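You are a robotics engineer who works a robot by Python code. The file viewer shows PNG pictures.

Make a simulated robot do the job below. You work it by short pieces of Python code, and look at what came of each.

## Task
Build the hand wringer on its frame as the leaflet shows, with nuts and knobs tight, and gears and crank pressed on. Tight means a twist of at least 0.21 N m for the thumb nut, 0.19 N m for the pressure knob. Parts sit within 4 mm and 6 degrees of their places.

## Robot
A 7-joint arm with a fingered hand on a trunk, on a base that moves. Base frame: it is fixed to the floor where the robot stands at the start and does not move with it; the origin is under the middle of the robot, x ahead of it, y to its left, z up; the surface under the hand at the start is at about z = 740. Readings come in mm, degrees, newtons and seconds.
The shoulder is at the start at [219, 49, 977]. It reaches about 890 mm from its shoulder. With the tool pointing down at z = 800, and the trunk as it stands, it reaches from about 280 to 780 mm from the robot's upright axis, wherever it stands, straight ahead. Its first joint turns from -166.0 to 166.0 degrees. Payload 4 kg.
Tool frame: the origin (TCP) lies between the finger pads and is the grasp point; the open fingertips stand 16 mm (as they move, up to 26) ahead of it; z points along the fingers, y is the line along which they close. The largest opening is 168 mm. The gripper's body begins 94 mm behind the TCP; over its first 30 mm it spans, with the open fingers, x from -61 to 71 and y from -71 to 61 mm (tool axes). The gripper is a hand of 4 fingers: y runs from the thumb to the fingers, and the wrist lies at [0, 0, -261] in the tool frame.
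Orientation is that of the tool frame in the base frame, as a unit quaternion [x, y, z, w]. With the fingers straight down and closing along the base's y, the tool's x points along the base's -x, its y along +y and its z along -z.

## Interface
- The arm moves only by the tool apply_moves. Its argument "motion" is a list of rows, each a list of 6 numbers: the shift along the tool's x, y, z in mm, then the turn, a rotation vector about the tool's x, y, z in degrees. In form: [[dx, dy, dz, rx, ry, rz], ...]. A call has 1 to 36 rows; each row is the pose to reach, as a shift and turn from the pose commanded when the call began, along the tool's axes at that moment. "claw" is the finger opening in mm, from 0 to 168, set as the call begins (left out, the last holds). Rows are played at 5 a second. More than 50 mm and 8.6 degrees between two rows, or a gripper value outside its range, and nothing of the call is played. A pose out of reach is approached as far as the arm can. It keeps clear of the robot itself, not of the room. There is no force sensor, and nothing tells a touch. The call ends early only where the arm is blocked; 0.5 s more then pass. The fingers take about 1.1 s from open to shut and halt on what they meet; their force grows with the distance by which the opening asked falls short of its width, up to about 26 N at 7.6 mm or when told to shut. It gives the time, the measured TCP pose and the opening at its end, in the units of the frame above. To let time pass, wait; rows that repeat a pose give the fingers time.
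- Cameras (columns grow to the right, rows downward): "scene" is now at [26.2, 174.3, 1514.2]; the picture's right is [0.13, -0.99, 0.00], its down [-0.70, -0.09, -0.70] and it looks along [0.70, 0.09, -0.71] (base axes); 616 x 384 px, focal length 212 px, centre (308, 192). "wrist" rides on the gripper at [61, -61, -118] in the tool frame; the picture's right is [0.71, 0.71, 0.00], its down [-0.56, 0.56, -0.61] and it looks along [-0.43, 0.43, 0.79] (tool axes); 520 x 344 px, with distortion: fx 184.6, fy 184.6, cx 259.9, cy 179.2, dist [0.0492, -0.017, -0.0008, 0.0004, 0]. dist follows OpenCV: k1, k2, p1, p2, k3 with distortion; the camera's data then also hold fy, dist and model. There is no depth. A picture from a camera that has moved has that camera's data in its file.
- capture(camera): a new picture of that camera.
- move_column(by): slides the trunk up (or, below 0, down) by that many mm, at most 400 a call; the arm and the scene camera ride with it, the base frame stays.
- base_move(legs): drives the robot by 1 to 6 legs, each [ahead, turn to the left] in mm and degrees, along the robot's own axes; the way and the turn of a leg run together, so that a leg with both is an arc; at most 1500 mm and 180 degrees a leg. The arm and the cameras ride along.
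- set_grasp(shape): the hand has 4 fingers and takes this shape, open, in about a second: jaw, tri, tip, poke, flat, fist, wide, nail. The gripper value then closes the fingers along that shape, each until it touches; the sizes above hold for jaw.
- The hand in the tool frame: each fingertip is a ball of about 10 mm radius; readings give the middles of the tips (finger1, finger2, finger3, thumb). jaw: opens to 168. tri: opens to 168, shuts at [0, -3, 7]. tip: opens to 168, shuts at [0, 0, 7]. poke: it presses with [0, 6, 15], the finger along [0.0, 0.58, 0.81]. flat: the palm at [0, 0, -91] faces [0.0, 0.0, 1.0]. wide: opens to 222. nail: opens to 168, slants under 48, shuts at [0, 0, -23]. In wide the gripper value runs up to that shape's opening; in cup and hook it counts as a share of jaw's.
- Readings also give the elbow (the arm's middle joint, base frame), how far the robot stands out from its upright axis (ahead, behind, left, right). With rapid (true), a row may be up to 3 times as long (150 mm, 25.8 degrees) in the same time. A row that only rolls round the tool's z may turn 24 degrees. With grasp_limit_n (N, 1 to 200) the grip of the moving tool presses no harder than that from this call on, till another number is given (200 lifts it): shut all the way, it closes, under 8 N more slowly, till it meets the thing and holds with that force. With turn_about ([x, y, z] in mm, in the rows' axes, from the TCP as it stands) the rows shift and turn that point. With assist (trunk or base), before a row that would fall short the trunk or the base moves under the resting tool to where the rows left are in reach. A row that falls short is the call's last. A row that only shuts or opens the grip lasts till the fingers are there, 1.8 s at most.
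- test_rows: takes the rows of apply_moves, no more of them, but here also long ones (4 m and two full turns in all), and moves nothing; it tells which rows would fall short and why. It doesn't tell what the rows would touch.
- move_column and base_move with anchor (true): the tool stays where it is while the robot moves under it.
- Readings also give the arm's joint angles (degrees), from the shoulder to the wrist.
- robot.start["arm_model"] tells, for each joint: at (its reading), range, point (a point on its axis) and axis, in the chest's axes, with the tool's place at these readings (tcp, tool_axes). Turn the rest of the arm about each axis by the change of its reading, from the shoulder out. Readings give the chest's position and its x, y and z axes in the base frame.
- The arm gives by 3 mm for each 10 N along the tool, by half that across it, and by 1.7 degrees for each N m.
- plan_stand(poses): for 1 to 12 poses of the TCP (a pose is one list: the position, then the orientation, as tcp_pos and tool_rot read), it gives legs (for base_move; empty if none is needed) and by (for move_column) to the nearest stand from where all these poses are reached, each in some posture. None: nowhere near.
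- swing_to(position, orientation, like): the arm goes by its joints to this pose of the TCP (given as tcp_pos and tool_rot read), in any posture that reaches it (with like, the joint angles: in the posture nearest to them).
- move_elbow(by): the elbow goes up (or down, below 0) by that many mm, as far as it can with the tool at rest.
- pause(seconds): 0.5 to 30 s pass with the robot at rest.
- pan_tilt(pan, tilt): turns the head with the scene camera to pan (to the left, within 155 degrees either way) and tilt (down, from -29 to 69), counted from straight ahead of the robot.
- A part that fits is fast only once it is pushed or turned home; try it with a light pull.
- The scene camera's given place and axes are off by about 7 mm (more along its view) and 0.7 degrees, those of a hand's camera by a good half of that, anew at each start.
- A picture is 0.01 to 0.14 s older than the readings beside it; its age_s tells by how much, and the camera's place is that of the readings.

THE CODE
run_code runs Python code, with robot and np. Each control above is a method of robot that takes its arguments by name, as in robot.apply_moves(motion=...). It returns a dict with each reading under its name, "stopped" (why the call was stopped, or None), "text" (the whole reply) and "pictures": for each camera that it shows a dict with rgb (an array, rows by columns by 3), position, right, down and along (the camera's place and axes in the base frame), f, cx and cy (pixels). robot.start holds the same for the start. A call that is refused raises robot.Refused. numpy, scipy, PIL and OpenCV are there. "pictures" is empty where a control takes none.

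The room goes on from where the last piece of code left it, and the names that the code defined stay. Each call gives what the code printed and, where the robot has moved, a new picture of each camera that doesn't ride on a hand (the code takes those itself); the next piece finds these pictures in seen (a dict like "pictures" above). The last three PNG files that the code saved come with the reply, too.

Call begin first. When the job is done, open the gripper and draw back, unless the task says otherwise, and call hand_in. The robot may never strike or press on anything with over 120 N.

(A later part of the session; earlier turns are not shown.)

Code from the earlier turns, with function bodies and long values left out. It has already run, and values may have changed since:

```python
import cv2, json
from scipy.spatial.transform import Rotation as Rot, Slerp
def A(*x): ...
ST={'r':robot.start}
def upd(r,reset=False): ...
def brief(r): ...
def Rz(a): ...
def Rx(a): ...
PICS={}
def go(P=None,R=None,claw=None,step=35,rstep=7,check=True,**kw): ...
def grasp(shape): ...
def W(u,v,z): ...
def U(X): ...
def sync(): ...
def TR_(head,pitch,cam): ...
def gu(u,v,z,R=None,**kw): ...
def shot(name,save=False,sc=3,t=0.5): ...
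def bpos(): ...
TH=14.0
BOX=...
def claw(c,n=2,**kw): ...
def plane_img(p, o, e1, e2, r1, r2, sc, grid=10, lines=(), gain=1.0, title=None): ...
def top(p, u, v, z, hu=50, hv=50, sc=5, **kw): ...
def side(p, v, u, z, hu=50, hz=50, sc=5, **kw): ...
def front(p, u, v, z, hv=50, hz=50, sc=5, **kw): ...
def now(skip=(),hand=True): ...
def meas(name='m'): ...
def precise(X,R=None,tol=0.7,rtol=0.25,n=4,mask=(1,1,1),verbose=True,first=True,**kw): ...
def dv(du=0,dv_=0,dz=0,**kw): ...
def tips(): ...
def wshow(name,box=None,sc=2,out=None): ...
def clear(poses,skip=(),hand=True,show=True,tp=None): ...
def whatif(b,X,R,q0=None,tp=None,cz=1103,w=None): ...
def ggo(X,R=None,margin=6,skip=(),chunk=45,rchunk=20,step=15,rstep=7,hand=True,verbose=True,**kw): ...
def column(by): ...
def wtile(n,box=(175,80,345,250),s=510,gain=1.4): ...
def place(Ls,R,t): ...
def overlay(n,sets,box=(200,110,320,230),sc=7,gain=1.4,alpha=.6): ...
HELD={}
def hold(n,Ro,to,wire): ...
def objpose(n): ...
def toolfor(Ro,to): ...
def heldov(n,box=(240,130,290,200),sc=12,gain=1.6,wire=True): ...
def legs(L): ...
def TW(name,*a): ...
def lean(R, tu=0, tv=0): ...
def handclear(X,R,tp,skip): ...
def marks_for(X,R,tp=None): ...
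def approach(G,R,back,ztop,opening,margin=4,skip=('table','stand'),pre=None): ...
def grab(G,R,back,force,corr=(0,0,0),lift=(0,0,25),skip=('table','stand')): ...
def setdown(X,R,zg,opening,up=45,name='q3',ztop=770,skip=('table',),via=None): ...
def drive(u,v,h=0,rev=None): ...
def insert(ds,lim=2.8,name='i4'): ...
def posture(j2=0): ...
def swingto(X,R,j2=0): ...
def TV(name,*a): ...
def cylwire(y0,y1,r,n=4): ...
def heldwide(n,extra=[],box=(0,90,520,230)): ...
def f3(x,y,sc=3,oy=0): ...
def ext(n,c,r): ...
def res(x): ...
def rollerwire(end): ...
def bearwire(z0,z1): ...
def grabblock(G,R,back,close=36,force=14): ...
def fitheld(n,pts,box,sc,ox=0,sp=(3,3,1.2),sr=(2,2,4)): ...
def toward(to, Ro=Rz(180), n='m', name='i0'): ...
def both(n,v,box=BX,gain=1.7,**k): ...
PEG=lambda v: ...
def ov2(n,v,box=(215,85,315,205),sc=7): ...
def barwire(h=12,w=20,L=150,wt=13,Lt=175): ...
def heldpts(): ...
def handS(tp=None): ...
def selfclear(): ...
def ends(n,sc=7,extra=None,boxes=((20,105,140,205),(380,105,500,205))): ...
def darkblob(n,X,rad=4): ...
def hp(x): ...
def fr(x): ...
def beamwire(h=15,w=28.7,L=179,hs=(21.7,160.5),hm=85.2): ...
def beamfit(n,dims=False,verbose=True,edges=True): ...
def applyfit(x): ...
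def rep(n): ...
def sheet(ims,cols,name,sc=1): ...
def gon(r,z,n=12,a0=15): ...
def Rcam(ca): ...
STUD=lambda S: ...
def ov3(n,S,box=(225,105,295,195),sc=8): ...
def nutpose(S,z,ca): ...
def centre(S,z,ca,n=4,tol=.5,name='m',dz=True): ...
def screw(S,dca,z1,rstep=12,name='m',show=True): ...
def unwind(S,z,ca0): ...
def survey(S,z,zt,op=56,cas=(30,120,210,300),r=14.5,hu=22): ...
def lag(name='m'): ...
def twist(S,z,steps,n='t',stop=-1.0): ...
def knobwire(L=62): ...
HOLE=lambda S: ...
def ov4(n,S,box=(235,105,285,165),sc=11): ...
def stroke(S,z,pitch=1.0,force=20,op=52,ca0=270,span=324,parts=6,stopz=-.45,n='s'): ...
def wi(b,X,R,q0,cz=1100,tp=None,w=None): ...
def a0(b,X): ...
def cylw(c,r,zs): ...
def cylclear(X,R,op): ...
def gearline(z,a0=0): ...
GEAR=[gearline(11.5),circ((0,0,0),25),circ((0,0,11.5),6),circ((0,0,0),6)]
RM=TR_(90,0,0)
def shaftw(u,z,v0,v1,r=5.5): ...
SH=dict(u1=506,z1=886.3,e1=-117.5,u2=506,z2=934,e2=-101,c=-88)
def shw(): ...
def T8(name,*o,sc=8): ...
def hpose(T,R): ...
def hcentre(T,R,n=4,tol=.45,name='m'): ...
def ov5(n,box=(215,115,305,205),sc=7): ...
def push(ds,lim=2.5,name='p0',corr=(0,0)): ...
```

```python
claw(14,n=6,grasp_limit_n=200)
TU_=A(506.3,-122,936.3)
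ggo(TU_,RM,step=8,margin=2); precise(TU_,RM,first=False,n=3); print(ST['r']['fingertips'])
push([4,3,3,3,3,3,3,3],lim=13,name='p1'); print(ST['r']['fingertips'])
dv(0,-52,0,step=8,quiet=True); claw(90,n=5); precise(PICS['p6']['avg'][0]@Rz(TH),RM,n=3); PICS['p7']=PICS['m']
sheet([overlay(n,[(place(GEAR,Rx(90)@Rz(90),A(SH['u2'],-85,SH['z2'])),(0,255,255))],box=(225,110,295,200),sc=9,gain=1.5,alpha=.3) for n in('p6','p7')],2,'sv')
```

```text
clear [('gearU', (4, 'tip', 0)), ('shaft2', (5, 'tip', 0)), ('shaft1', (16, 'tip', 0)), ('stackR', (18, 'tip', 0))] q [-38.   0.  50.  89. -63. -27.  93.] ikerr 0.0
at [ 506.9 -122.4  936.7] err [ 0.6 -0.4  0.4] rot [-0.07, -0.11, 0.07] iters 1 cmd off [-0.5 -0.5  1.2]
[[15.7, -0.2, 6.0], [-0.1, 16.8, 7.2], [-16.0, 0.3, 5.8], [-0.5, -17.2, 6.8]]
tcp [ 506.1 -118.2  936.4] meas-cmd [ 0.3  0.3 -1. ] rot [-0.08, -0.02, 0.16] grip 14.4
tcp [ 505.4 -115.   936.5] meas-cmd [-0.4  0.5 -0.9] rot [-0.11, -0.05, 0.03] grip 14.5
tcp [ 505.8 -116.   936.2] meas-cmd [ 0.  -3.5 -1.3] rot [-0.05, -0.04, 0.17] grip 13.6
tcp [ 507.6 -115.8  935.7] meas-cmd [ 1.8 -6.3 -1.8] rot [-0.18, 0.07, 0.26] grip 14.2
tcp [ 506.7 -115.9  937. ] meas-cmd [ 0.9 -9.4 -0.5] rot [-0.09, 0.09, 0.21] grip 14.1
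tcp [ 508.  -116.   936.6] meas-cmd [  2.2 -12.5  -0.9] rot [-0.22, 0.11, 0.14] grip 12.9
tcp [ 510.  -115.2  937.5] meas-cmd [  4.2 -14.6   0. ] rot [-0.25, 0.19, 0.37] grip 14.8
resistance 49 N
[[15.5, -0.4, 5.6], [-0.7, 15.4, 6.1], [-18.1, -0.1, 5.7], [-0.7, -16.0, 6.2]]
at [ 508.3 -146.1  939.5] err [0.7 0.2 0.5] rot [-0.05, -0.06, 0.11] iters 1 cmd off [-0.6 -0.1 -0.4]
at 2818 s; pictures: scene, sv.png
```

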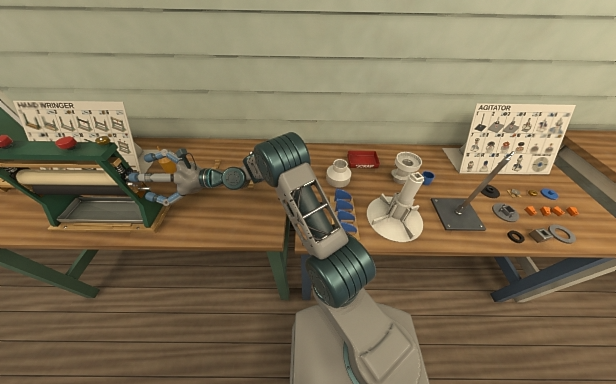

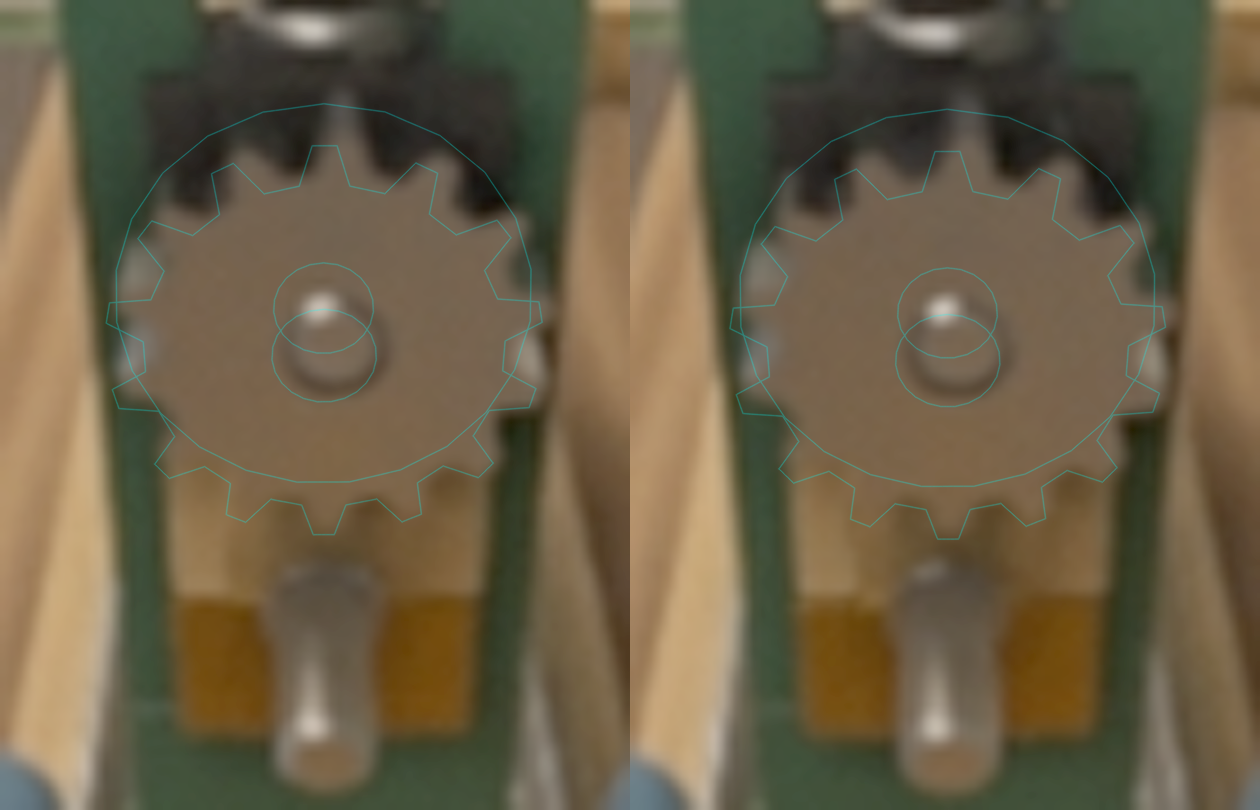

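```python
claw(60)
def leave_mount():
    ggo((508,-240,940),TR_(90,0,0),chunk=60,step=20,margin=8,verbose=False)
    ggo((510,-360,940),TR_(62,40,0),chunk=60,step=20,margin=15,verbose=False)
    ggo((490,-460,940),TR_(38,75,20),chunk=80,step=20,rstep=8,margin=15,verbose=False)
    column(140)
    ggo((485,-470,1085),TR_(35,80,110),chunk=80,step=20,rstep=8,margin=15,verbose=False)
    u0,v0,h0=bpos(); swingto((u0+450,v0,1135),TR_(h0,80,180))
leave_mount()
for cz in(1100,1020): wi((145,-454,0),(901,-454,758),Rcam(180),[0,0,70,50,0,60,-45],cz=cz)
drive(30,-454,0,rev=False)
legs([[108,0]]); now()
```

```text
t 2829.9 tcp [ 587.4 -327.9 1079.1] err [ 0.3 -0.5 -1.1] rot err 0.0 grip 60.0 J [-47.1, 12.2, -8.2, 110.0, -1.9, 63.1, 113.4] 
chest 1089.8 [-577.0, 13.0]
like [ -1.   0. -31. 117.   1.  85. -45.] 0.1 clear 112
t 2837.5 tcp [ 653.3 -648.  1136.6] err [-1.  -0.4  1.6] rot err 0.3 grip 60.0 J [0.7, -1.7, -31.5, 117.2, -0.4, 84.3, -43.5] 
(145, -454, 0) 1100 (901, -454, 758) [0, 0, 76, 44, 0, 60, -45] e 0.1 [(73, 'j6', 'wall'), (97, 'chest', 'table'), (112, 'fore', 'wall')]
(145, -454, 0) 1020 (901, -454, 758) [0, 0, 65, 49, 0, 67, -45] e 0.2 [(62, 'chest', 'table'), (72, 'j6', 'wall'), (88, 'link1', 'table')]
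t 2849.0 tcp [ 572.3 -315.5 1134.9] err [ 0.1 -0.9  0.5] rot err 0.0 grip 60.0 J [0.5, -1.4, -31.5, 117.4, -0.4, 84.1, -43.5] 
stand [  32.9 -457.4    1.2]
base [142.6, -435.9, 15.2] -> [247.0, -408.8, 15.5] None stands out [506.0, 255.0, 267.0, 267.0]
t 2850.9 tcp [ 675.9 -290.4 1135.6] err [ 0.1 -2.2  0.1] rot err 0.0 grip 60.0 J [0.8, -1.6, -31.7, 117.3, -0.6, 84.3, -43.4] 
stand [ 140.7 -456.4    1.6]
clear [('table', (93, 'chest', 0)), ('fins', (121, 'chest', 0)), ('base', (220, 'chest', 0)), ('agitb', (227, 'chest', 0))] q [  1.  -2. -32. 117.  -1.  84. -43.] ikerr 0.1
at 2851 s; pictures: scene
```

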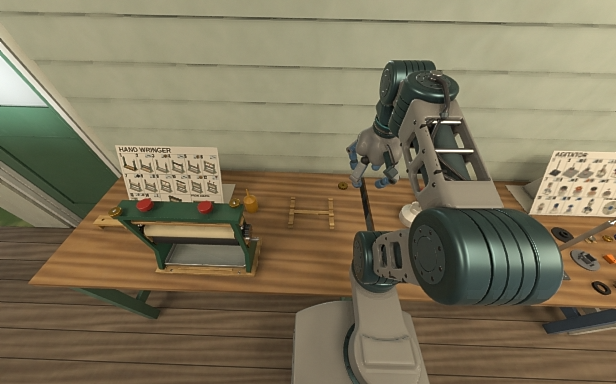

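```python
ggo((780,-454,980),TR_(0,85,180),chunk=80,step=25,margin=10,verbose=False)
ggo((898,-454,850),Rcam(180),chunk=80,step=20,margin=10); shot('g0')
ggo((901,-454,800),Rcam(180),step=12,margin=8,skip=('table','gearB')); shot('g1')
go(W(901,-454,800),Rcam(130),rstep=10,quiet=True); shot('g2'); brief(ST['r'])
sheet([top(n,901,-454,753,32,32,9,gain=1.5,grid=5) for n in('g0','g1','g2')],3,'sv')
```

```text
clear [('wall', (50, 'fing', 0)), ('gearB', (79, 'tip', 0)), ('table', (91, 'tip', 0)), ('rack', (95, 'tip', 0))] q [  2.  -0.  64.  47.  -0.  70. -45.] ikerr 0.0
clear [('wall', (45, 'fing', 0)), ('rack', (66, 'tip', 0)), ('fins', (121, 'chest', 0)), ('pot', (193, 'fing', 0))] q [  2.  -1.  71.  43.   0.  66. -45.] ikerr 0.1
t 2863.6 tcp [ 984.1 -222.5  798.6] err [ 0.   0.  -1.4] rot err 0.1 grip 60.0 J [-3.5, 6.1, 71.0, 43.0, 0.2, 65.9, 3.5]
at 2864 s; pictures: scene, sv.png
```

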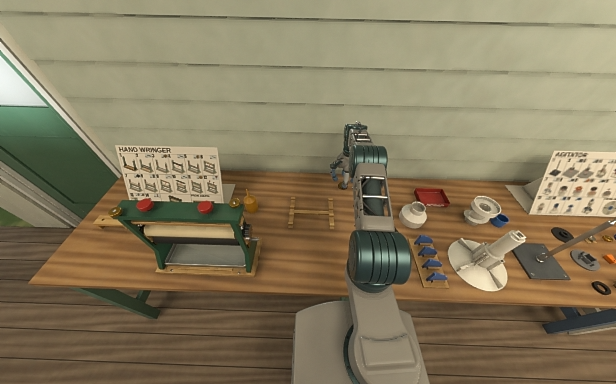

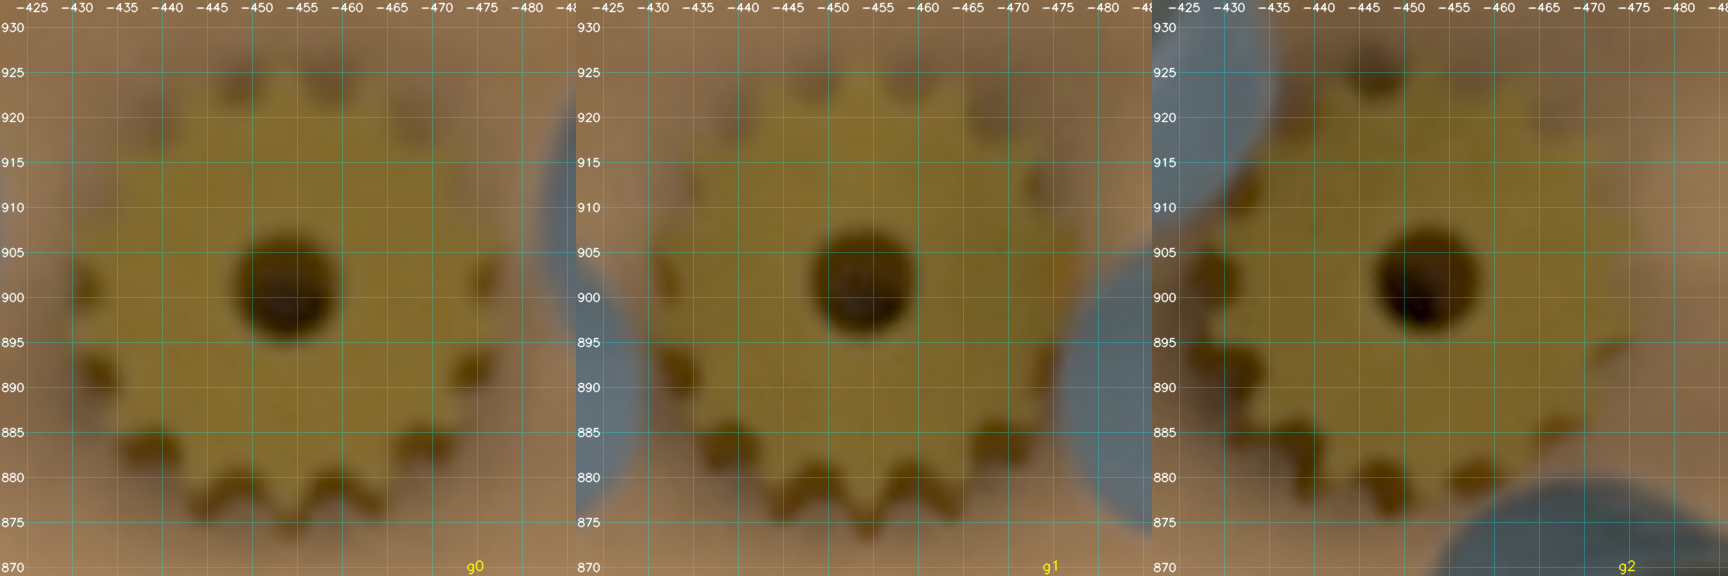

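```python
import inspect
print(now(), HELD, GEAR)
```

```text
clear [('wall', (26, 'fing', 0)), ('gearB', (30, 'tip', 0)), ('table', (41, 'tip', 0)), ('rack', (74, 'tip', 0))] q [-3.  6. 71. 42.  0. 66.  4.] ikerr 0.1
(26, [('wall', (26, 'fing', 0)), ('gearB', (30, 'tip', 0)), ('table', (41, 'tip', 0))]) {} [array([[ 20.5,  -2.7,  11.5],
       [ 25. ,  -1.3,  11.5],
       [ 25. ,   1.3,  11.5],
       [ 20.5,   2.7,  11.5],
       [ 19.7,   6.5,  11.5],
       [ 23.1,   9.7,  11.5],
       [ 21.9,  12. ,  11.5],
       [ 17.3,  11.3,  11.5],
       [ 14.9,  14.4,  11.5],
       [ 16.6,  18.7,  11.5],
       [ 14.5,  20.3,  11.5],
       [ 10.7,  17.7,  11.5],
       [  7.2,  19.4,  11.5],
       [  6.8,  24. ,  11.5],
       [  4.3,  24.6,  11.5],
       [  1.9,  20.6,  11.5],
       [ -1.9,  20.6,  11.5],
       [ -4.3,  24.6,  11.5],
       [ -6.8,  24. ,  11.5],
       [ -7.2,  19.4,  11.5],
       [-10.7,  17.7,  11.5],
       [-14.5,  20.3,  11.5],
       [-16.6,  18.7,  11.5],
       [-14.9,  14.4,  11.5],
       [-17.3,  11.3,  11.5],
       [-21.9,  12. ,  11.5],
       [-23.1,   9.7,  11.5],
       [-19.7,   6.5,  11.5],
       [-20.5,   2.7,  11.5],
       [-25. ,   1.3,  11.5],
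       [-25. ,  -1.3,  11.5],
       [-20.5,  -2.7,  11.5],
       [-19.7,  -6.5,  11.5],
       [-23.1,  -9.7,  11.5],
       [-21.9, -12. ,  11.5],
       [-17.3, -11.3,  11.5],
       [-14.9, -14.4,  11.5],
       [-16.6, -18.7,  11.5],
       [-14.5, -20.3,  11.5],
       [-10.7, -17.7,  11.5],
       [ -7.2, -19.4,  11.5],
       [ -6.8, -24. ,  11.5],
       [ -4.3, -24.6,  11.5],
       [ -1.9, -20.6,  11.5],
       [  1.9, -20.6,  11.5],
       [  4.3, -24.6,  11.5],
       [  6.8, -24. ,  11.5],
       [  7.2, -19.4,  11.5],
       [ 10.7, -17.7,  11.5],
       [ 14.5, -20.3,  11.5],
       [ 16.6, -18.7,  11.5],
       [ 14.9, -14.4,  11.5],
       [ 17.3, -11.3,  11.5],
       [ 21.9, -12. ,  11.5],
       [ 23.1,  -9.7,  11.5],
       [ 19.7,  -6.5,  11.5],
       [ 20.5,  -2.7,  11.5]]), array([[ 25. ,   0. ,   0. ],
       [ 24.1,   6.7,   0. ],
       [ 21.4,  13. ,   0. ],
       [ 17.1,  18.3,   0. ],
       [ 11.5,  22.2,   0. ],
       [  5.1,  24.5,   0. ],
       [ -1.7,  24.9,   0. ],
       [ -8.4,  23.6,   0. ],
       [-14.4,  20.4,   0. ],
       [-19.4,  15.8,   0. ],
       [-22.9,  10. ,   0. ],
       [-24.8,   3.4,   0. ],
       [-24.8,  -3.4,   0. ],
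       [-22.9, -10. ,   0. ],
       [-19.4, -15.8,   0. ],
       [-14.4, -20.4,   0. ],
       [ -8.4, -23.6,   0. ],
       [ -1.7, -24.9,   0. ],
       [  5.1, -24.5,   0. ],
       [ 11.5, -22.2,   0. ],
       [ 17.1, -18.3,   0. ],
       [ 21.4, -13. ,   0. ],
       [ 24.1,  -6.7,   0. ],
       [ 25. ,  -0. ,   0. ]]), array([[ 6. ,  0. , 11.5],
       [ 5.8,  1.6, 11.5],
       [ 5.1,  3.1, 11.5],
       [ 4.1,  4.4, 11.5],
       [ 2.8,  5.3, 11.5],
       [ 1.2,  5.9, 11.5],
       [-0.4,  6. , 11.5],
       [-2. ,  5.7, 11.5],
       [-3.5,  4.9, 11.5],
       [-4.7,  3.8, 11.5],
       [-5.5,  2.4, 11.5],
       [-5.9,  0.8, 11.5],
       [-5.9, -0.8, 11.5],
       [-5.5, -2.4, 11.5],
       [-4.7, -3.8, 11.5],
       [-3.5, -4.9, 11.5],
       [-2. , -5.7, 11.5],
       [-0.4, -6. , 11.5],
       [ 1.2, -5.9, 11.5],
       [ 2.8, -5.3, 11.5],
       [ 4.1, -4.4, 11.5],
       [ 5.1, -3.1, 11.5],
       [ 5.8, -1.6, 11.5],
       [ 6. , -0. , 11.5]]), array([[ 6. ,  0. ,  0. ],
       [ 5.8,  1.6,  0. ],
       [ 5.1,  3.1,  0. ],
       [ 4.1,  4.4,  0. ],
       [ 2.8,  5.3,  0. ],
       [ 1.2,  5.9,  0. ],
       [-0.4,  6. ,  0. ],
       [-2. ,  5.7,  0. ],
       [-3.5,  4.9,  0. ],
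       [-4.7,  3.8,  0. ],
       [-5.5,  2.4,  0. ],
       [-5.9,  0.8,  0. ],
       [-5.9, -0.8,  0. ],
       [-5.5, -2.4,  0. ],
       [-4.7, -3.8,  0. ],
       [-3.5, -4.9,  0. ],
       [-2. , -5.7,  0. ],
       [-0.4, -6. ,  0. ],
       [ 1.2, -5.9,  0. ],
       [ 2.8, -5.3,  0. ],
       [ 4.1, -4.4,  0. ],
       [ 5.1, -3.1,  0. ],
       [ 5.8, -1.6,  0. ],
       [ 6. , -0. ,  0. ]])]
at 2864 s; pictures: none, as the robot has not moved
```

```python
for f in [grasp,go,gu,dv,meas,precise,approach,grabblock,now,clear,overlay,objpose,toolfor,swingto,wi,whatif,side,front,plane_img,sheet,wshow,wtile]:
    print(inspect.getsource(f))
print(BOX)
ggo((901,-454,800),Rcam(167),margin=6)
shot('q0')
im=top('q0',901.6,-453.6,753,45,45,8)
print(type(im))
```

```text
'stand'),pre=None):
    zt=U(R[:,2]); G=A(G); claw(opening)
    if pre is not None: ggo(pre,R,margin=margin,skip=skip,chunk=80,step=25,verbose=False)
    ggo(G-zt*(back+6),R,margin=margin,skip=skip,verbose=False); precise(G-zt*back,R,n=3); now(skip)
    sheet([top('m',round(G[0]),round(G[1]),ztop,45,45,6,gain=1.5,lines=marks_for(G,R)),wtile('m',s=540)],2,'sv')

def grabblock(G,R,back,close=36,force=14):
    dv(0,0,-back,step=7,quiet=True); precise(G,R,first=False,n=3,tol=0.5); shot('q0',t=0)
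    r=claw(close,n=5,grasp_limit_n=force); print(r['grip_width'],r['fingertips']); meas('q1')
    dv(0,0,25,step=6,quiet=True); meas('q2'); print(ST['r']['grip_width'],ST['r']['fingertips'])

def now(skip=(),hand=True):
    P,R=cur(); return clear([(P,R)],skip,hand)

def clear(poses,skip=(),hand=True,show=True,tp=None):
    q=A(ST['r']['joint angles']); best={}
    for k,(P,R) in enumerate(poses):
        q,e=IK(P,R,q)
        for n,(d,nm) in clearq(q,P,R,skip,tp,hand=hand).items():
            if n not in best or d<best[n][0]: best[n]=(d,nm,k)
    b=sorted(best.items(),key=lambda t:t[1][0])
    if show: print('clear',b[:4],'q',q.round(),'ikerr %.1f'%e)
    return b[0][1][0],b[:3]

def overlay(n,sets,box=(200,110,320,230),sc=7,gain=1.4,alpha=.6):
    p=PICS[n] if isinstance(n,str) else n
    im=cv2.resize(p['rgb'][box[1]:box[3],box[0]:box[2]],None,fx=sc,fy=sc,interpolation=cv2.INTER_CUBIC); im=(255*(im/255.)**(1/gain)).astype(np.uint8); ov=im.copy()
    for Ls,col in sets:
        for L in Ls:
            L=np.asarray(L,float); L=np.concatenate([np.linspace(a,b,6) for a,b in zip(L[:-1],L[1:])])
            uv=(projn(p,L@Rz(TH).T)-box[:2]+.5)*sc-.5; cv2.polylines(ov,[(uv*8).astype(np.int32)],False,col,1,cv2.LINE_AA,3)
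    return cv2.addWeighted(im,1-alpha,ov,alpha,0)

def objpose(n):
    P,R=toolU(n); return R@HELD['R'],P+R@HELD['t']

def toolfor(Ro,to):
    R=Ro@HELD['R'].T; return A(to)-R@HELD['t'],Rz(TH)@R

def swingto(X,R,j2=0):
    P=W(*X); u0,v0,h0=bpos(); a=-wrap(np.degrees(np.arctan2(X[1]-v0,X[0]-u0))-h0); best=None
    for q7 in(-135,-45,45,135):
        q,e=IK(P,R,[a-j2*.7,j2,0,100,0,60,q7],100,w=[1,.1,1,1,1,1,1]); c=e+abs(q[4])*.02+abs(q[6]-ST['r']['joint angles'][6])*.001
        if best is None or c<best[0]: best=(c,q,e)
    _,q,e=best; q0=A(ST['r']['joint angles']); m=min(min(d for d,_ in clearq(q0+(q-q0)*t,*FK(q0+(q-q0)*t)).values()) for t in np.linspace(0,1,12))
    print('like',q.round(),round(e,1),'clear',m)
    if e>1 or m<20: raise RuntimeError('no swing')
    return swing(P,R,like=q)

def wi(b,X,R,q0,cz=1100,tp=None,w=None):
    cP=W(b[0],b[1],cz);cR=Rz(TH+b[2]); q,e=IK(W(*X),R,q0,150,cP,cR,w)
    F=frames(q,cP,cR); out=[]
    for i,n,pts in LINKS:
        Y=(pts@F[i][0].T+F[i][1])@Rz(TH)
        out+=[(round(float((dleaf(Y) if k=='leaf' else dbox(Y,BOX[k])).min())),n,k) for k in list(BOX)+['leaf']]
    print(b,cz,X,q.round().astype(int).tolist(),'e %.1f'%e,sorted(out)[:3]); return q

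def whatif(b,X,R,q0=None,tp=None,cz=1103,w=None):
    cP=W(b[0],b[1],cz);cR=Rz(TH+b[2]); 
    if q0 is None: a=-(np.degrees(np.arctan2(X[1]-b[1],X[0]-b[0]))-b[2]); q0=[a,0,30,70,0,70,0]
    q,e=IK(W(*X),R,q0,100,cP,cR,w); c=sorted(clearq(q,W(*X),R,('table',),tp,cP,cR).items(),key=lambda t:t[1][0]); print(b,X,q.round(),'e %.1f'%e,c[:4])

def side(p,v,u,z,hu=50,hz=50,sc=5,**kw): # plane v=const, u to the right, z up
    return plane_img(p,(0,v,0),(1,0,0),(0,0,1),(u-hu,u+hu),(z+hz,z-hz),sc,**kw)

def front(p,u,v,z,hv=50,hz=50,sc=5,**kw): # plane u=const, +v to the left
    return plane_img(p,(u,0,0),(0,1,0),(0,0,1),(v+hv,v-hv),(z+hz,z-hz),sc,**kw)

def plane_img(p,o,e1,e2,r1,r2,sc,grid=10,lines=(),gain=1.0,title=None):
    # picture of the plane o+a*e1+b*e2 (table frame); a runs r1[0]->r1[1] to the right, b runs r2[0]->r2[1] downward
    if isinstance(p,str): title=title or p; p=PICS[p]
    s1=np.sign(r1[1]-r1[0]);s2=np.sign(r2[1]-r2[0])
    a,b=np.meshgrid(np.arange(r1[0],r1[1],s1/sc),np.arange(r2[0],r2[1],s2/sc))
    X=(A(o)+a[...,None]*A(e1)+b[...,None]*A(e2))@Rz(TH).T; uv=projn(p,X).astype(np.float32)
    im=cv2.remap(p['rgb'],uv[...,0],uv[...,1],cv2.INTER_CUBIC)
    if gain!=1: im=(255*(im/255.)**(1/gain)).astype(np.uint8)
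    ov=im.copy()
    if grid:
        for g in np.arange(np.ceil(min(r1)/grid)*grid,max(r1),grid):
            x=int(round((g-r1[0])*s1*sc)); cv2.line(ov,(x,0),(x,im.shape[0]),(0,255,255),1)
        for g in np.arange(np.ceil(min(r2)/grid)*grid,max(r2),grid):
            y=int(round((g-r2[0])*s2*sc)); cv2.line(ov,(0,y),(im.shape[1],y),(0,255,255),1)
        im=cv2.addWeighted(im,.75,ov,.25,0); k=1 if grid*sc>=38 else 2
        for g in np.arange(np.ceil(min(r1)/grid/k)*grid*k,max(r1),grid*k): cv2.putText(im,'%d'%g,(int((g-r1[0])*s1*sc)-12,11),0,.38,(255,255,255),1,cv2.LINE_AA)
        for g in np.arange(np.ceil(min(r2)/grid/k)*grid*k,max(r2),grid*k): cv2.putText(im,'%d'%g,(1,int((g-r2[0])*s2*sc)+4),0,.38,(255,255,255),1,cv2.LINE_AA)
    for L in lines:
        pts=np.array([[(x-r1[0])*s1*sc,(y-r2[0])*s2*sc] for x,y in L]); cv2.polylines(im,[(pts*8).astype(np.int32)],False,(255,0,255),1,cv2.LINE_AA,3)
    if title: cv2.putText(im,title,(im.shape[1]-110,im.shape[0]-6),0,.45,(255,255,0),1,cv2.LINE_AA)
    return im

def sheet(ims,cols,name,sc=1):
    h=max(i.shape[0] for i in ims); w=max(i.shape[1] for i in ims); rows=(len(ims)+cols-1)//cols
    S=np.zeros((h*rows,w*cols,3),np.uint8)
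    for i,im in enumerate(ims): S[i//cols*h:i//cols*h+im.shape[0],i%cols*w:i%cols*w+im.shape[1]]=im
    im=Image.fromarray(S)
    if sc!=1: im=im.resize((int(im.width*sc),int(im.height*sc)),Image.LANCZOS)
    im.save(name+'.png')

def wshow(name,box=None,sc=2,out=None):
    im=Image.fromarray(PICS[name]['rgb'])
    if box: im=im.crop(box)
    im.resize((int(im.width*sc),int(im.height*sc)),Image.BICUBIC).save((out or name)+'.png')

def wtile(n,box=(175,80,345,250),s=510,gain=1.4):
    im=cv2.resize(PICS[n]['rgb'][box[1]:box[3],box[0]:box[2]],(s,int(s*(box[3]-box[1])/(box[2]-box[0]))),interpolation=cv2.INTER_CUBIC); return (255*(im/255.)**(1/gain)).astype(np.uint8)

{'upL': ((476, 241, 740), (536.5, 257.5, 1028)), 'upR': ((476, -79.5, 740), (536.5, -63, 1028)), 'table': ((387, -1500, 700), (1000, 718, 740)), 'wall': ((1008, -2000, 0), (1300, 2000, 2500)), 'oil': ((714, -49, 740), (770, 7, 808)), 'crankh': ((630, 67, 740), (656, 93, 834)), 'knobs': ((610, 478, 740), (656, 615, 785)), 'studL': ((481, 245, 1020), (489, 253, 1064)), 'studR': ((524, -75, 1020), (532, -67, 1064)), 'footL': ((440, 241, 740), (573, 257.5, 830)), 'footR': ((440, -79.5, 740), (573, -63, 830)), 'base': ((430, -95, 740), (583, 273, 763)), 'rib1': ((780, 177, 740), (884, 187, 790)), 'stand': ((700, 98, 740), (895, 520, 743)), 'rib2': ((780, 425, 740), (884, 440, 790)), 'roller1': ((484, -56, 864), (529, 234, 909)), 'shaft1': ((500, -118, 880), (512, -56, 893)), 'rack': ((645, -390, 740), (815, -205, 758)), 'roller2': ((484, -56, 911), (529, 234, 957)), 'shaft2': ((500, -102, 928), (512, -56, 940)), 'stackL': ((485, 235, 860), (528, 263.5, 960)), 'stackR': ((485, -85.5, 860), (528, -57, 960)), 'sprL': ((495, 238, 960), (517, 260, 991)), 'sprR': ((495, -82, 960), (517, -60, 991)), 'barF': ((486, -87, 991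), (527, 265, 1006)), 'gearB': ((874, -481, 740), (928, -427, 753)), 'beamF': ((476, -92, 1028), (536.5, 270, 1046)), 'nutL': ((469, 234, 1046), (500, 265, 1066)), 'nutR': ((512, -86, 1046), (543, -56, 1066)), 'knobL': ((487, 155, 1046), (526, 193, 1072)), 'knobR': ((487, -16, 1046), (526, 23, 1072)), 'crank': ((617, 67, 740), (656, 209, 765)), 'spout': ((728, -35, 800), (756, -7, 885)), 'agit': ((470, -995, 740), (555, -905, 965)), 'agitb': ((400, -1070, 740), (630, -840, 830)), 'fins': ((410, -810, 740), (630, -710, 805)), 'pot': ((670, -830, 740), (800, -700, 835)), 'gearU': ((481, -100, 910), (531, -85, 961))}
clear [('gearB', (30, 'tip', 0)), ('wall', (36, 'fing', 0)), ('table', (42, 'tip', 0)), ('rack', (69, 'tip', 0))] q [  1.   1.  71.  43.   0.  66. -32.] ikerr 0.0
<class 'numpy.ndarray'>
at 2866 s; pictures: scene
```

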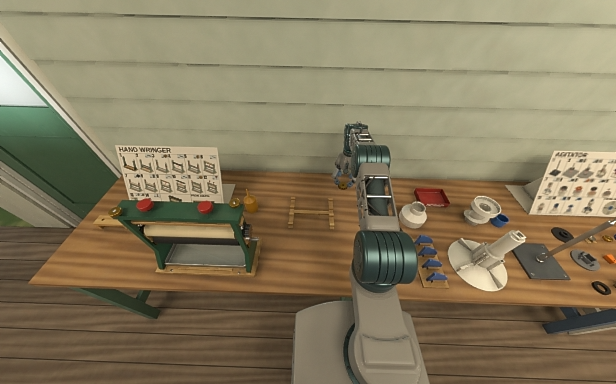

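```python
precise((901.6,-453.6,790),Rcam(167),n=3)
sheet([top('m',901,-454,753,45,45,7,gain=1.5),overlay('m',[(place(GEAR,Rz(0),(901.6,-453.6,741.3)),(0,255,255))],box=(215,115,305,205),sc=7)],2,'sv')
```

```text
at [ 900.7 -453.6  789.6] err [-0.9 -0.  -0.4] rot [-0.12, 0.28, -0.23] iters 2 cmd off [-1.2 -0.8 -1.5]
at 2869 s; pictures: scene, sv.png
```

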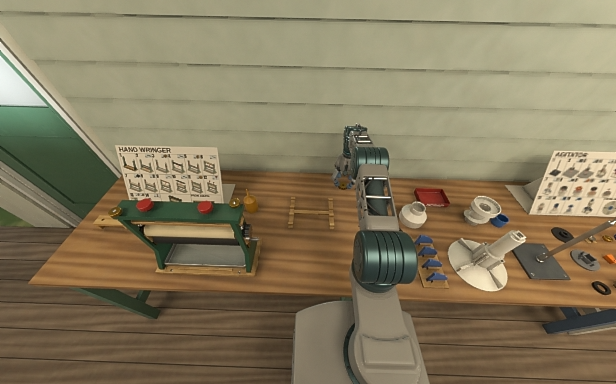

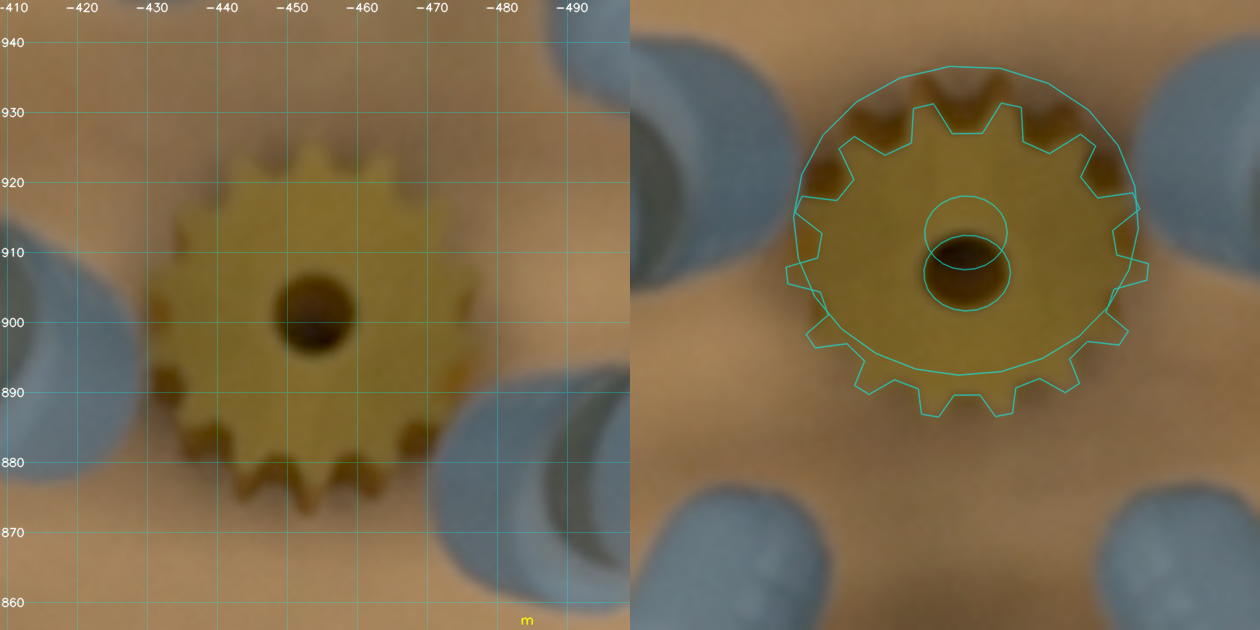

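```python
claw(56)
BOX.pop('gearB')
G=(901.3,-453.7,758)
dv(0,0,-22,step=7,quiet=True); precise((G[0],G[1],767),Rcam(167),n=3,first=False,tol=.5)
dv(0,0,-8.7,step=3,quiet=True); Pm,Rm=meas('q0'); print(U(Pm),U(Pm-ST['P']),tips())
r=claw(0,n=5,grasp_limit_n=18); print(r['grip_width'],r['fingertips']); Pm,Rm=meas('q1'); print(U(Pm),U(Pm-ST['P']))
hold('q1',Rz(0),(G[0],G[1],741.3),GEAR); print(HELD['t'])
dv(0,0,25,step=6,quiet=True); meas('q2'); print(ST['r']['grip_width'],ST['r']['fingertips'])
sheet([heldov('q1',box=(215,115,305,205),sc=7),heldov('q2',box=(215,115,305,205),sc=7)],2,'sv')
```

```text
at [ 902.1 -454.1  767.4] err [ 0.8 -0.4  0.4] rot [0.04, -0.29, -0.26] iters 2 cmd off [ 0.7 -0.3  0.1]
[ 902.8 -453.8  758. ] [ 0.8  0.2 -0.4] [[ 884.3 -424.   750.6]
 [ 934.  -434.9  751.3]
 [ 922.9 -486.1  751.3]
 [ 871.9 -475.5  750.6]]
41.6 [[28.5, 0.4, 5.8], [0.5, 30.0, 5.9], [-27.6, 0.2, 6.3], [0.9, -27.6, 6.1]]
[ 902.9 -453.7  757.5] [ 0.9  0.3 -0.9]
[ 0.9 -1.4 16.2]
41.5 [[28.5, 0.4, 5.8], [0.5, 30.0, 5.9], [-27.6, 0.2, 6.3], [0.9, -27.6, 6.1]]
at 2880 s; pictures: scene, sv.png
```

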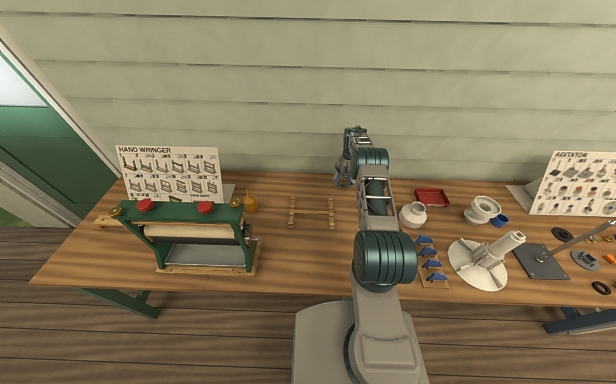

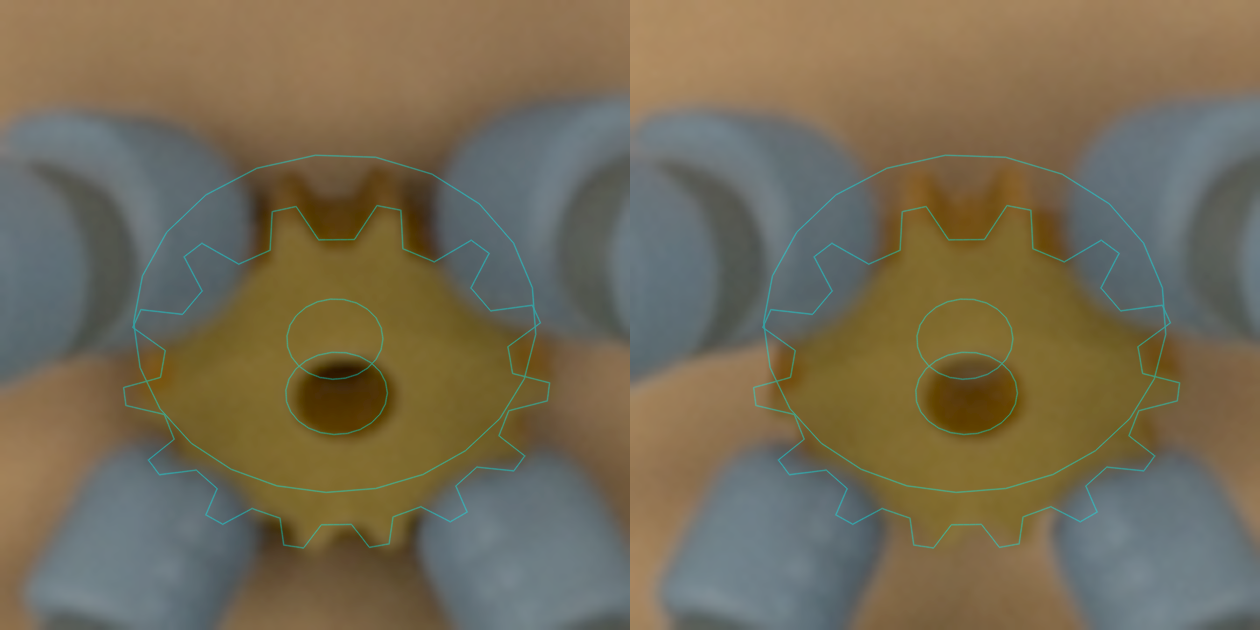

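```python
HELD['t']=A((1.15,-.37,16.4)); HELD['chk']=False
a=heldov('q2',box=(215,115,305,205),sc=7)
u0,v0,h0=bpos()
ggo((890,-454,900),Rcam(170),margin=8,step=20)
ggo((u0+520,v0,1080),TR_(h0,85,180),margin=15,step=25,chunk=90)
ggo((u0+450,v0,1135),TR_(h0,80,180),margin=15,step=25,chunk=90)
meas('q3'); print(ST['r']['grip_width'],ST['r']['fingertips'])
sheet([a,heldov('q3',box=(215,115,305,205),sc=7)],2,'sv')
```

```text
clear [('wall', (54, 'fing', 0)), ('table', (93, 'chest', 0)), ('fins', (121, 'chest', 0)), ('rack', (146, 'tip', 0))] q [  1.  -0.  57.  48.   0.  75. -35.] ikerr 0.0
clear [('table', (92, 'chest', 0)), ('fins', (120, 'chest', 0)), ('base', (219, 'chest', 0)), ('agitb', (227, 'chest', 0))] q [  1.   1. -11. 112.  -1.  75. -47.] ikerr 0.0
clear [('table', (92, 'chest', 0)), ('fins', (120, 'chest', 0)), ('base', (219, 'chest', 0)), ('agitb', (227, 'chest', 0))] q [  2.   1. -31. 117.  -4.  84. -44.] ikerr 0.1
41.7 [[28.5, 0.4, 5.8], [0.5, 30.0, 5.9], [-27.6, 0.2, 6.3], [0.9, -27.6, 6.1]]
at 2889 s; pictures: scene, sv.png
```

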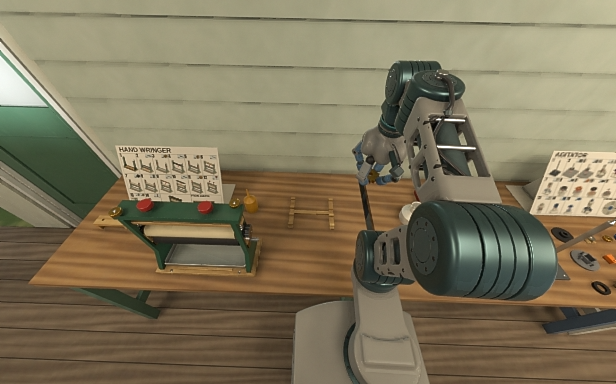

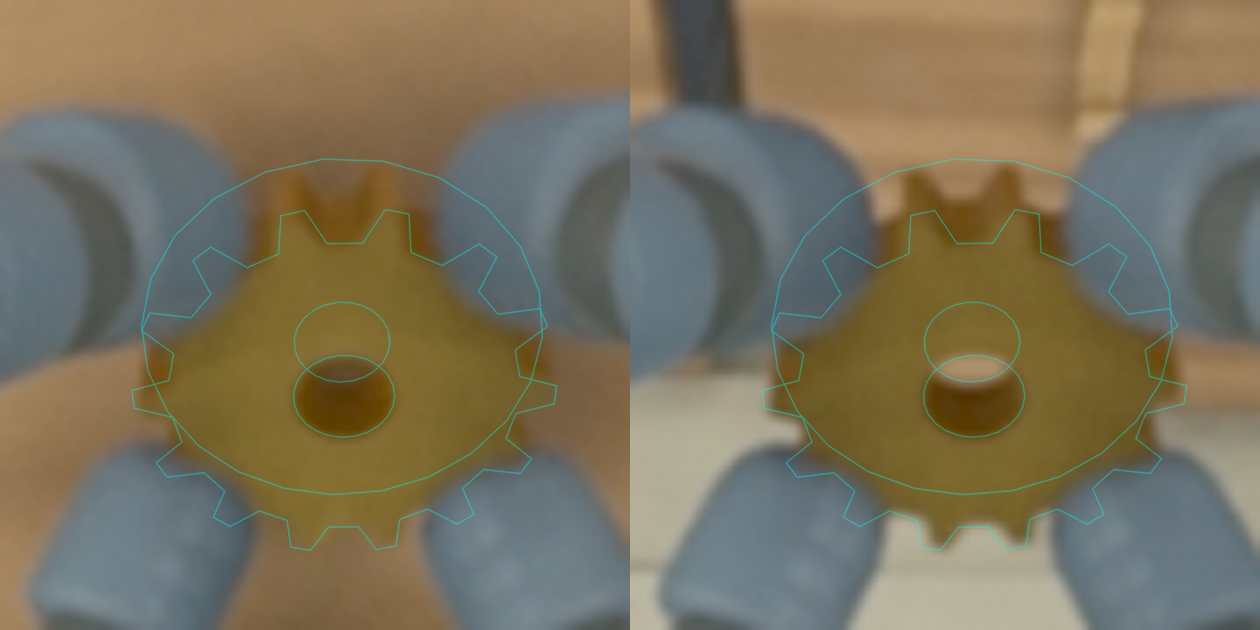

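```python
u0,v0,h0=bpos()
r=upd(robot.base_move(legs=[[float(30-u0),0]]),True); sync(); print(bpos(),r['stopped'])
drive(30,-790,0,rev=False)
meas('q3'); print(ST['r']['grip_width'],ST['r']['fingertips'],U(ST['P']))
sheet([heldov('q3',box=(215,115,305,205),sc=7)],1,'sv')
```

```text
t 2891.8 tcp [ 578.7 -328.1 1134.5] err [0.3 0.1 0.5] rot err 0.0 grip 41.7 J [2.3, 0.9, -30.7, 117.1, -4.1, 83.6, -44.3] 
(np.float64(30.82310679882375), np.float64(-455.07444016036357), 1.5999999999999996) None
t 2906.6 tcp [ 653.6 -649.  1135.2] err [-0.3  0.1  0.8] rot err 0.0 grip 40.8 J [2.7, 0.6, -30.9, 117.0, -4.4, 83.8, -44.1] 
stand [  28.6 -776.5    0.1]
40.8 [[28.5, 0.4, 5.8], [0.5, 28.6, 5.3], [-27.6, 0.2, 6.3], [-0.4, -28.1, 6.2]] [ 477.4 -788.  1134.4]
at 2907 s; pictures: scene, sv.png
```

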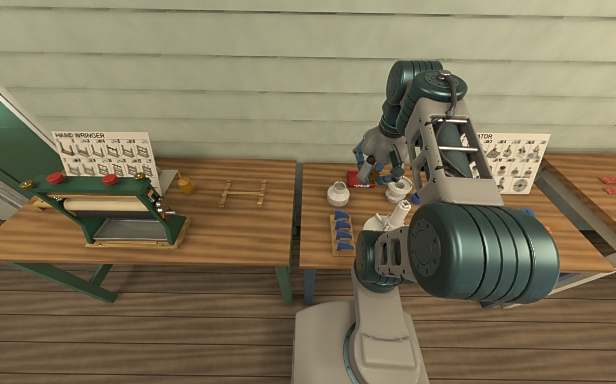

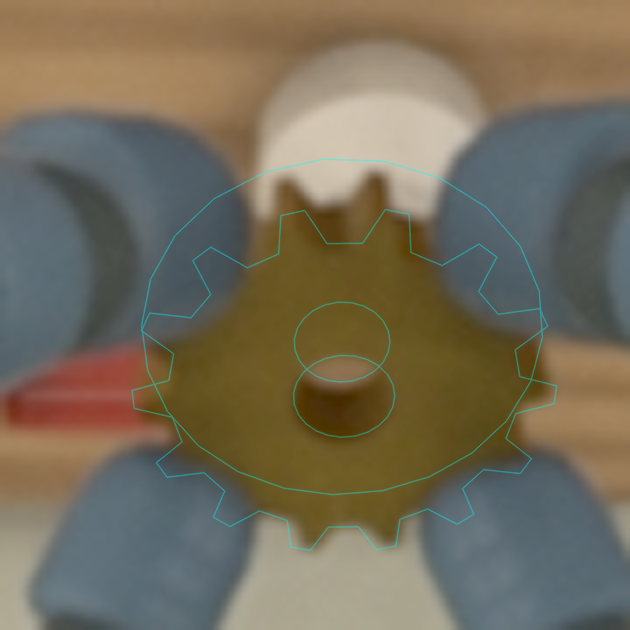

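```python
RM=TR_(90,0,0)
ggo((480,-480,1090),TR_(35,80,180),chunk=80,step=20)
ggo((485,-470,1080),TR_(35,80,90),rstep=8)
ggo((490,-460,1075),TR_(38,75,20),rstep=8)
column(-140)
ggo((510,-360,934),TR_(62,40,0))
ggo((506,-230,900),RM)
meas('q3'); print(ST['r']['grip_width'],ST['r']['fingertips'],U(ST['P']))
sheet([heldov('q3',box=(215,115,305,205),sc=7),ov5('q3',box=(200,60,320,180),sc=5)],2,'sv')
```

```text
clear [('fins', (155, 'link1', 0)), ('agitb', (182, 'link1', 0)), ('table', (189, 'link1', 0)), ('agit', (262, 'chest', 0))] q [-33.  -7.  -9. 109.   3.  70. -43.] ikerr 0.0
clear [('fins', (168, 'link1', 0)), ('table', (191, 'chest', 0)), ('agitb', (192, 'chest', 0)), ('agit', (262, 'chest', 0))] q [-41.   5.  -7. 109.   1.  68.  46.] ikerr 0.0
clear [('fins', (184, 'link1', 0)), ('table', (191, 'chest', 0)), ('agitb', (192, 'chest', 0)), ('agit', (262, 'chest', 0))] q [-48.  16.  -9. 112.  -4.  62. 112.] ikerr 0.0
t 2926.1 tcp [ 586.7 -327.   937.4] err [-0.4  0.7  0.9] rot err 0.2 grip 40.5 J [-47.7, 16.4, -9.0, 112.0, -3.7, 61.9, 111.8] 
chest 952.6 [-437.0, 153.0]
clear [('table', (112, 'link1', 0)), ('fins', (137, 'link1', 0)), ('rack', (187, 'tip', 0)), ('agitb', (190, 'link1', 0))] q [-41.  17. -11. 133. -29.  13. 115.] ikerr 0.0
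clear [('table', (91, 'link1', 0)), ('shaft1', (97, 'tip', 0)), ('shaft2', (113, 'tip', 0)), ('fins', (113, 'link1', 0))] q [-28.   3.  49. 111. -81. -23.  67.] ikerr 0.0
41.0 [[28.5, 0.4, 5.8], [0.5, 28.6, 5.3], [-27.6, 0.2, 6.3], [-0.4, -28.1, 6.2]] [ 506. -230.  900.]
at 2934 s; pictures: scene, sv.png
```

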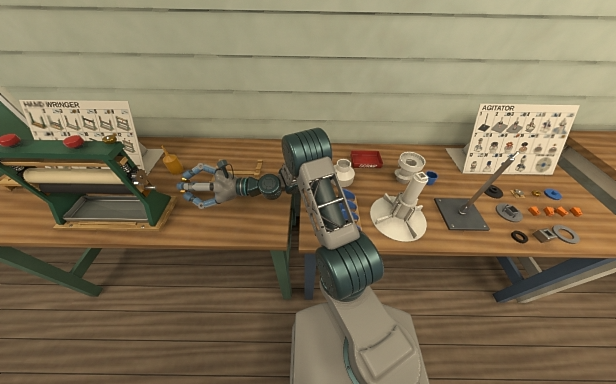

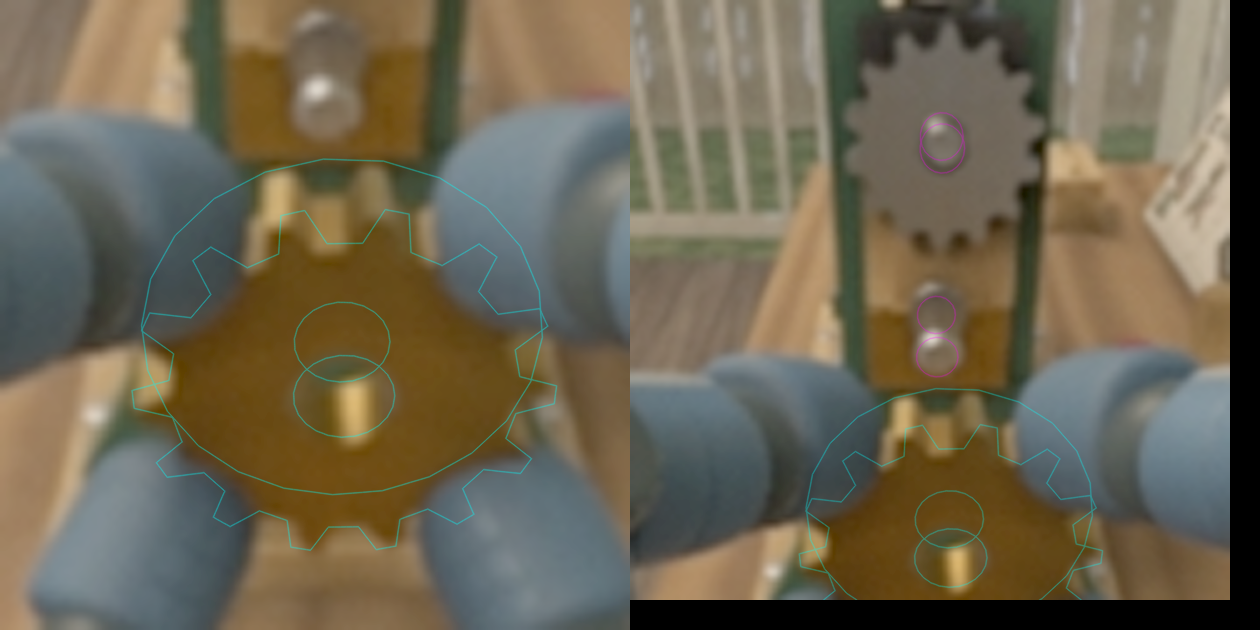

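```python
def big(n,box=(228,132,300,200),sc=9,gain=1.8):
    im=overlay(n,[],box=box,sc=sc,gain=gain,alpha=0)
    for x in range(box[0]+(-box[0])%10,box[2],10): X=int((x-box[0]+.5)*sc); cv2.line(im,(X,0),(X,8),(0,255,255),1); cv2.putText(im,str(x),(X-12,20),0,.38,(255,255,255),1)
    for y in range(box[1]+(-box[1])%10,box[3],10): Y=int((y-box[1]+.5)*sc); cv2.line(im,(0,Y),(8,Y),(0,255,255),1); cv2.putText(im,str(y),(10,Y+4),0,.38,(255,255,255),1)
    return im
sheet([big('q2'),big('q3')],2,'sv')
```

```text
at 2934 s; pictures: sv.png
```

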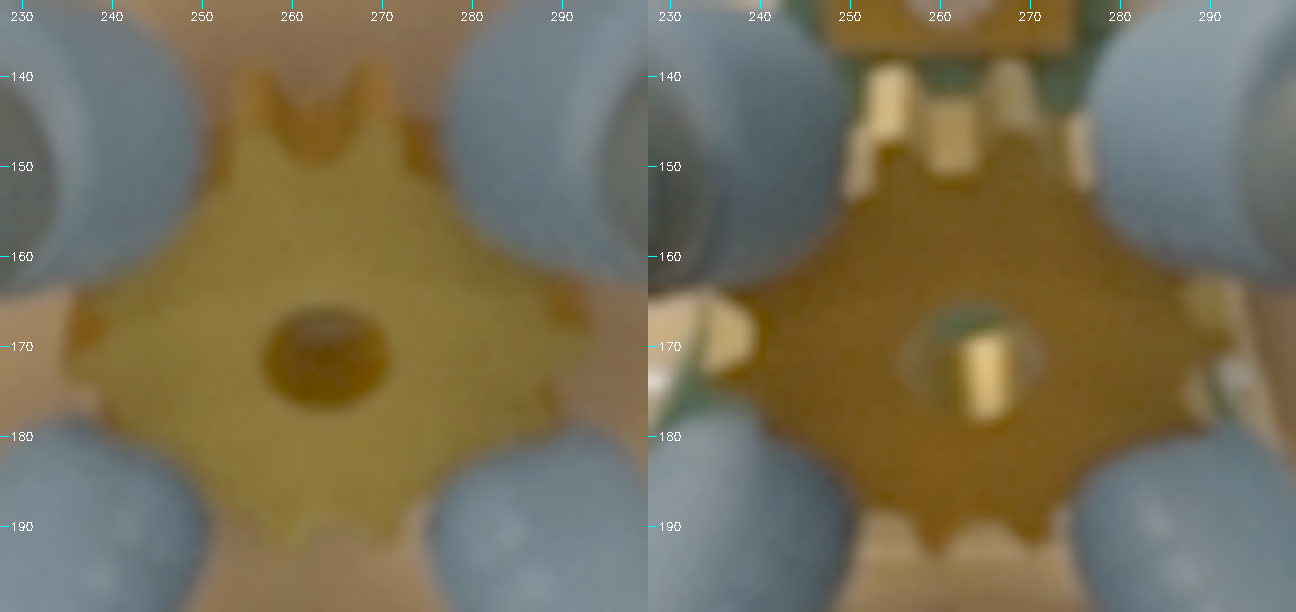

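```python
HELD['t']=A((.62,-.4,16.4)); HELD['R']=Rot.from_rotvec([0,0,np.radians(-3)]).as_matrix()@HELD['R']
T_=A((504.6,-150,889.0))
ggo(hpose(T_,RM),RM); hcentre(T_,RM,name='p1'); a=ov5('p1',box=(215,95,305,205),sc=6)
T_=A((504.6,-123,889.0))
ggo(hpose(T_,RM),RM,margin=3,step=6); hcentre(T_,RM,name='p2'); b=ov5('p2',box=(215,95,305,205),sc=6)
sheet([a,b],2,'sv')
```

```text
clear [('shaft1', (35, 'tip', 0)), ('gearU', (50, 'tip', 0)), ('shaft2', (53, 'tip', 0)), ('stackR', (64, 'tip', 0))] q [-34.   3.  54.  99. -74. -28.  76.] ikerr 0.0
obj [ 504.4 -150.3  889.3] tilt [0.15, -0.03, 0.01] iters 0 cmd off [ 0.  0. -0.]
clear [('shaft1', (13, 'tip', 0)), ('gearU', (23, 'tip', 0)), ('shaft2', (29, 'tip', 0)), ('stackR', (37, 'tip', 0))] q [-37.   3.  55.  93. -71. -29.  81.] ikerr 0.0
obj [ 504.9 -122.7  889.4] tilt [0.11, -0.07, 0.01] iters 0 cmd off [-0.  0. -0.]
at 2938 s; pictures: scene, sv.png
```

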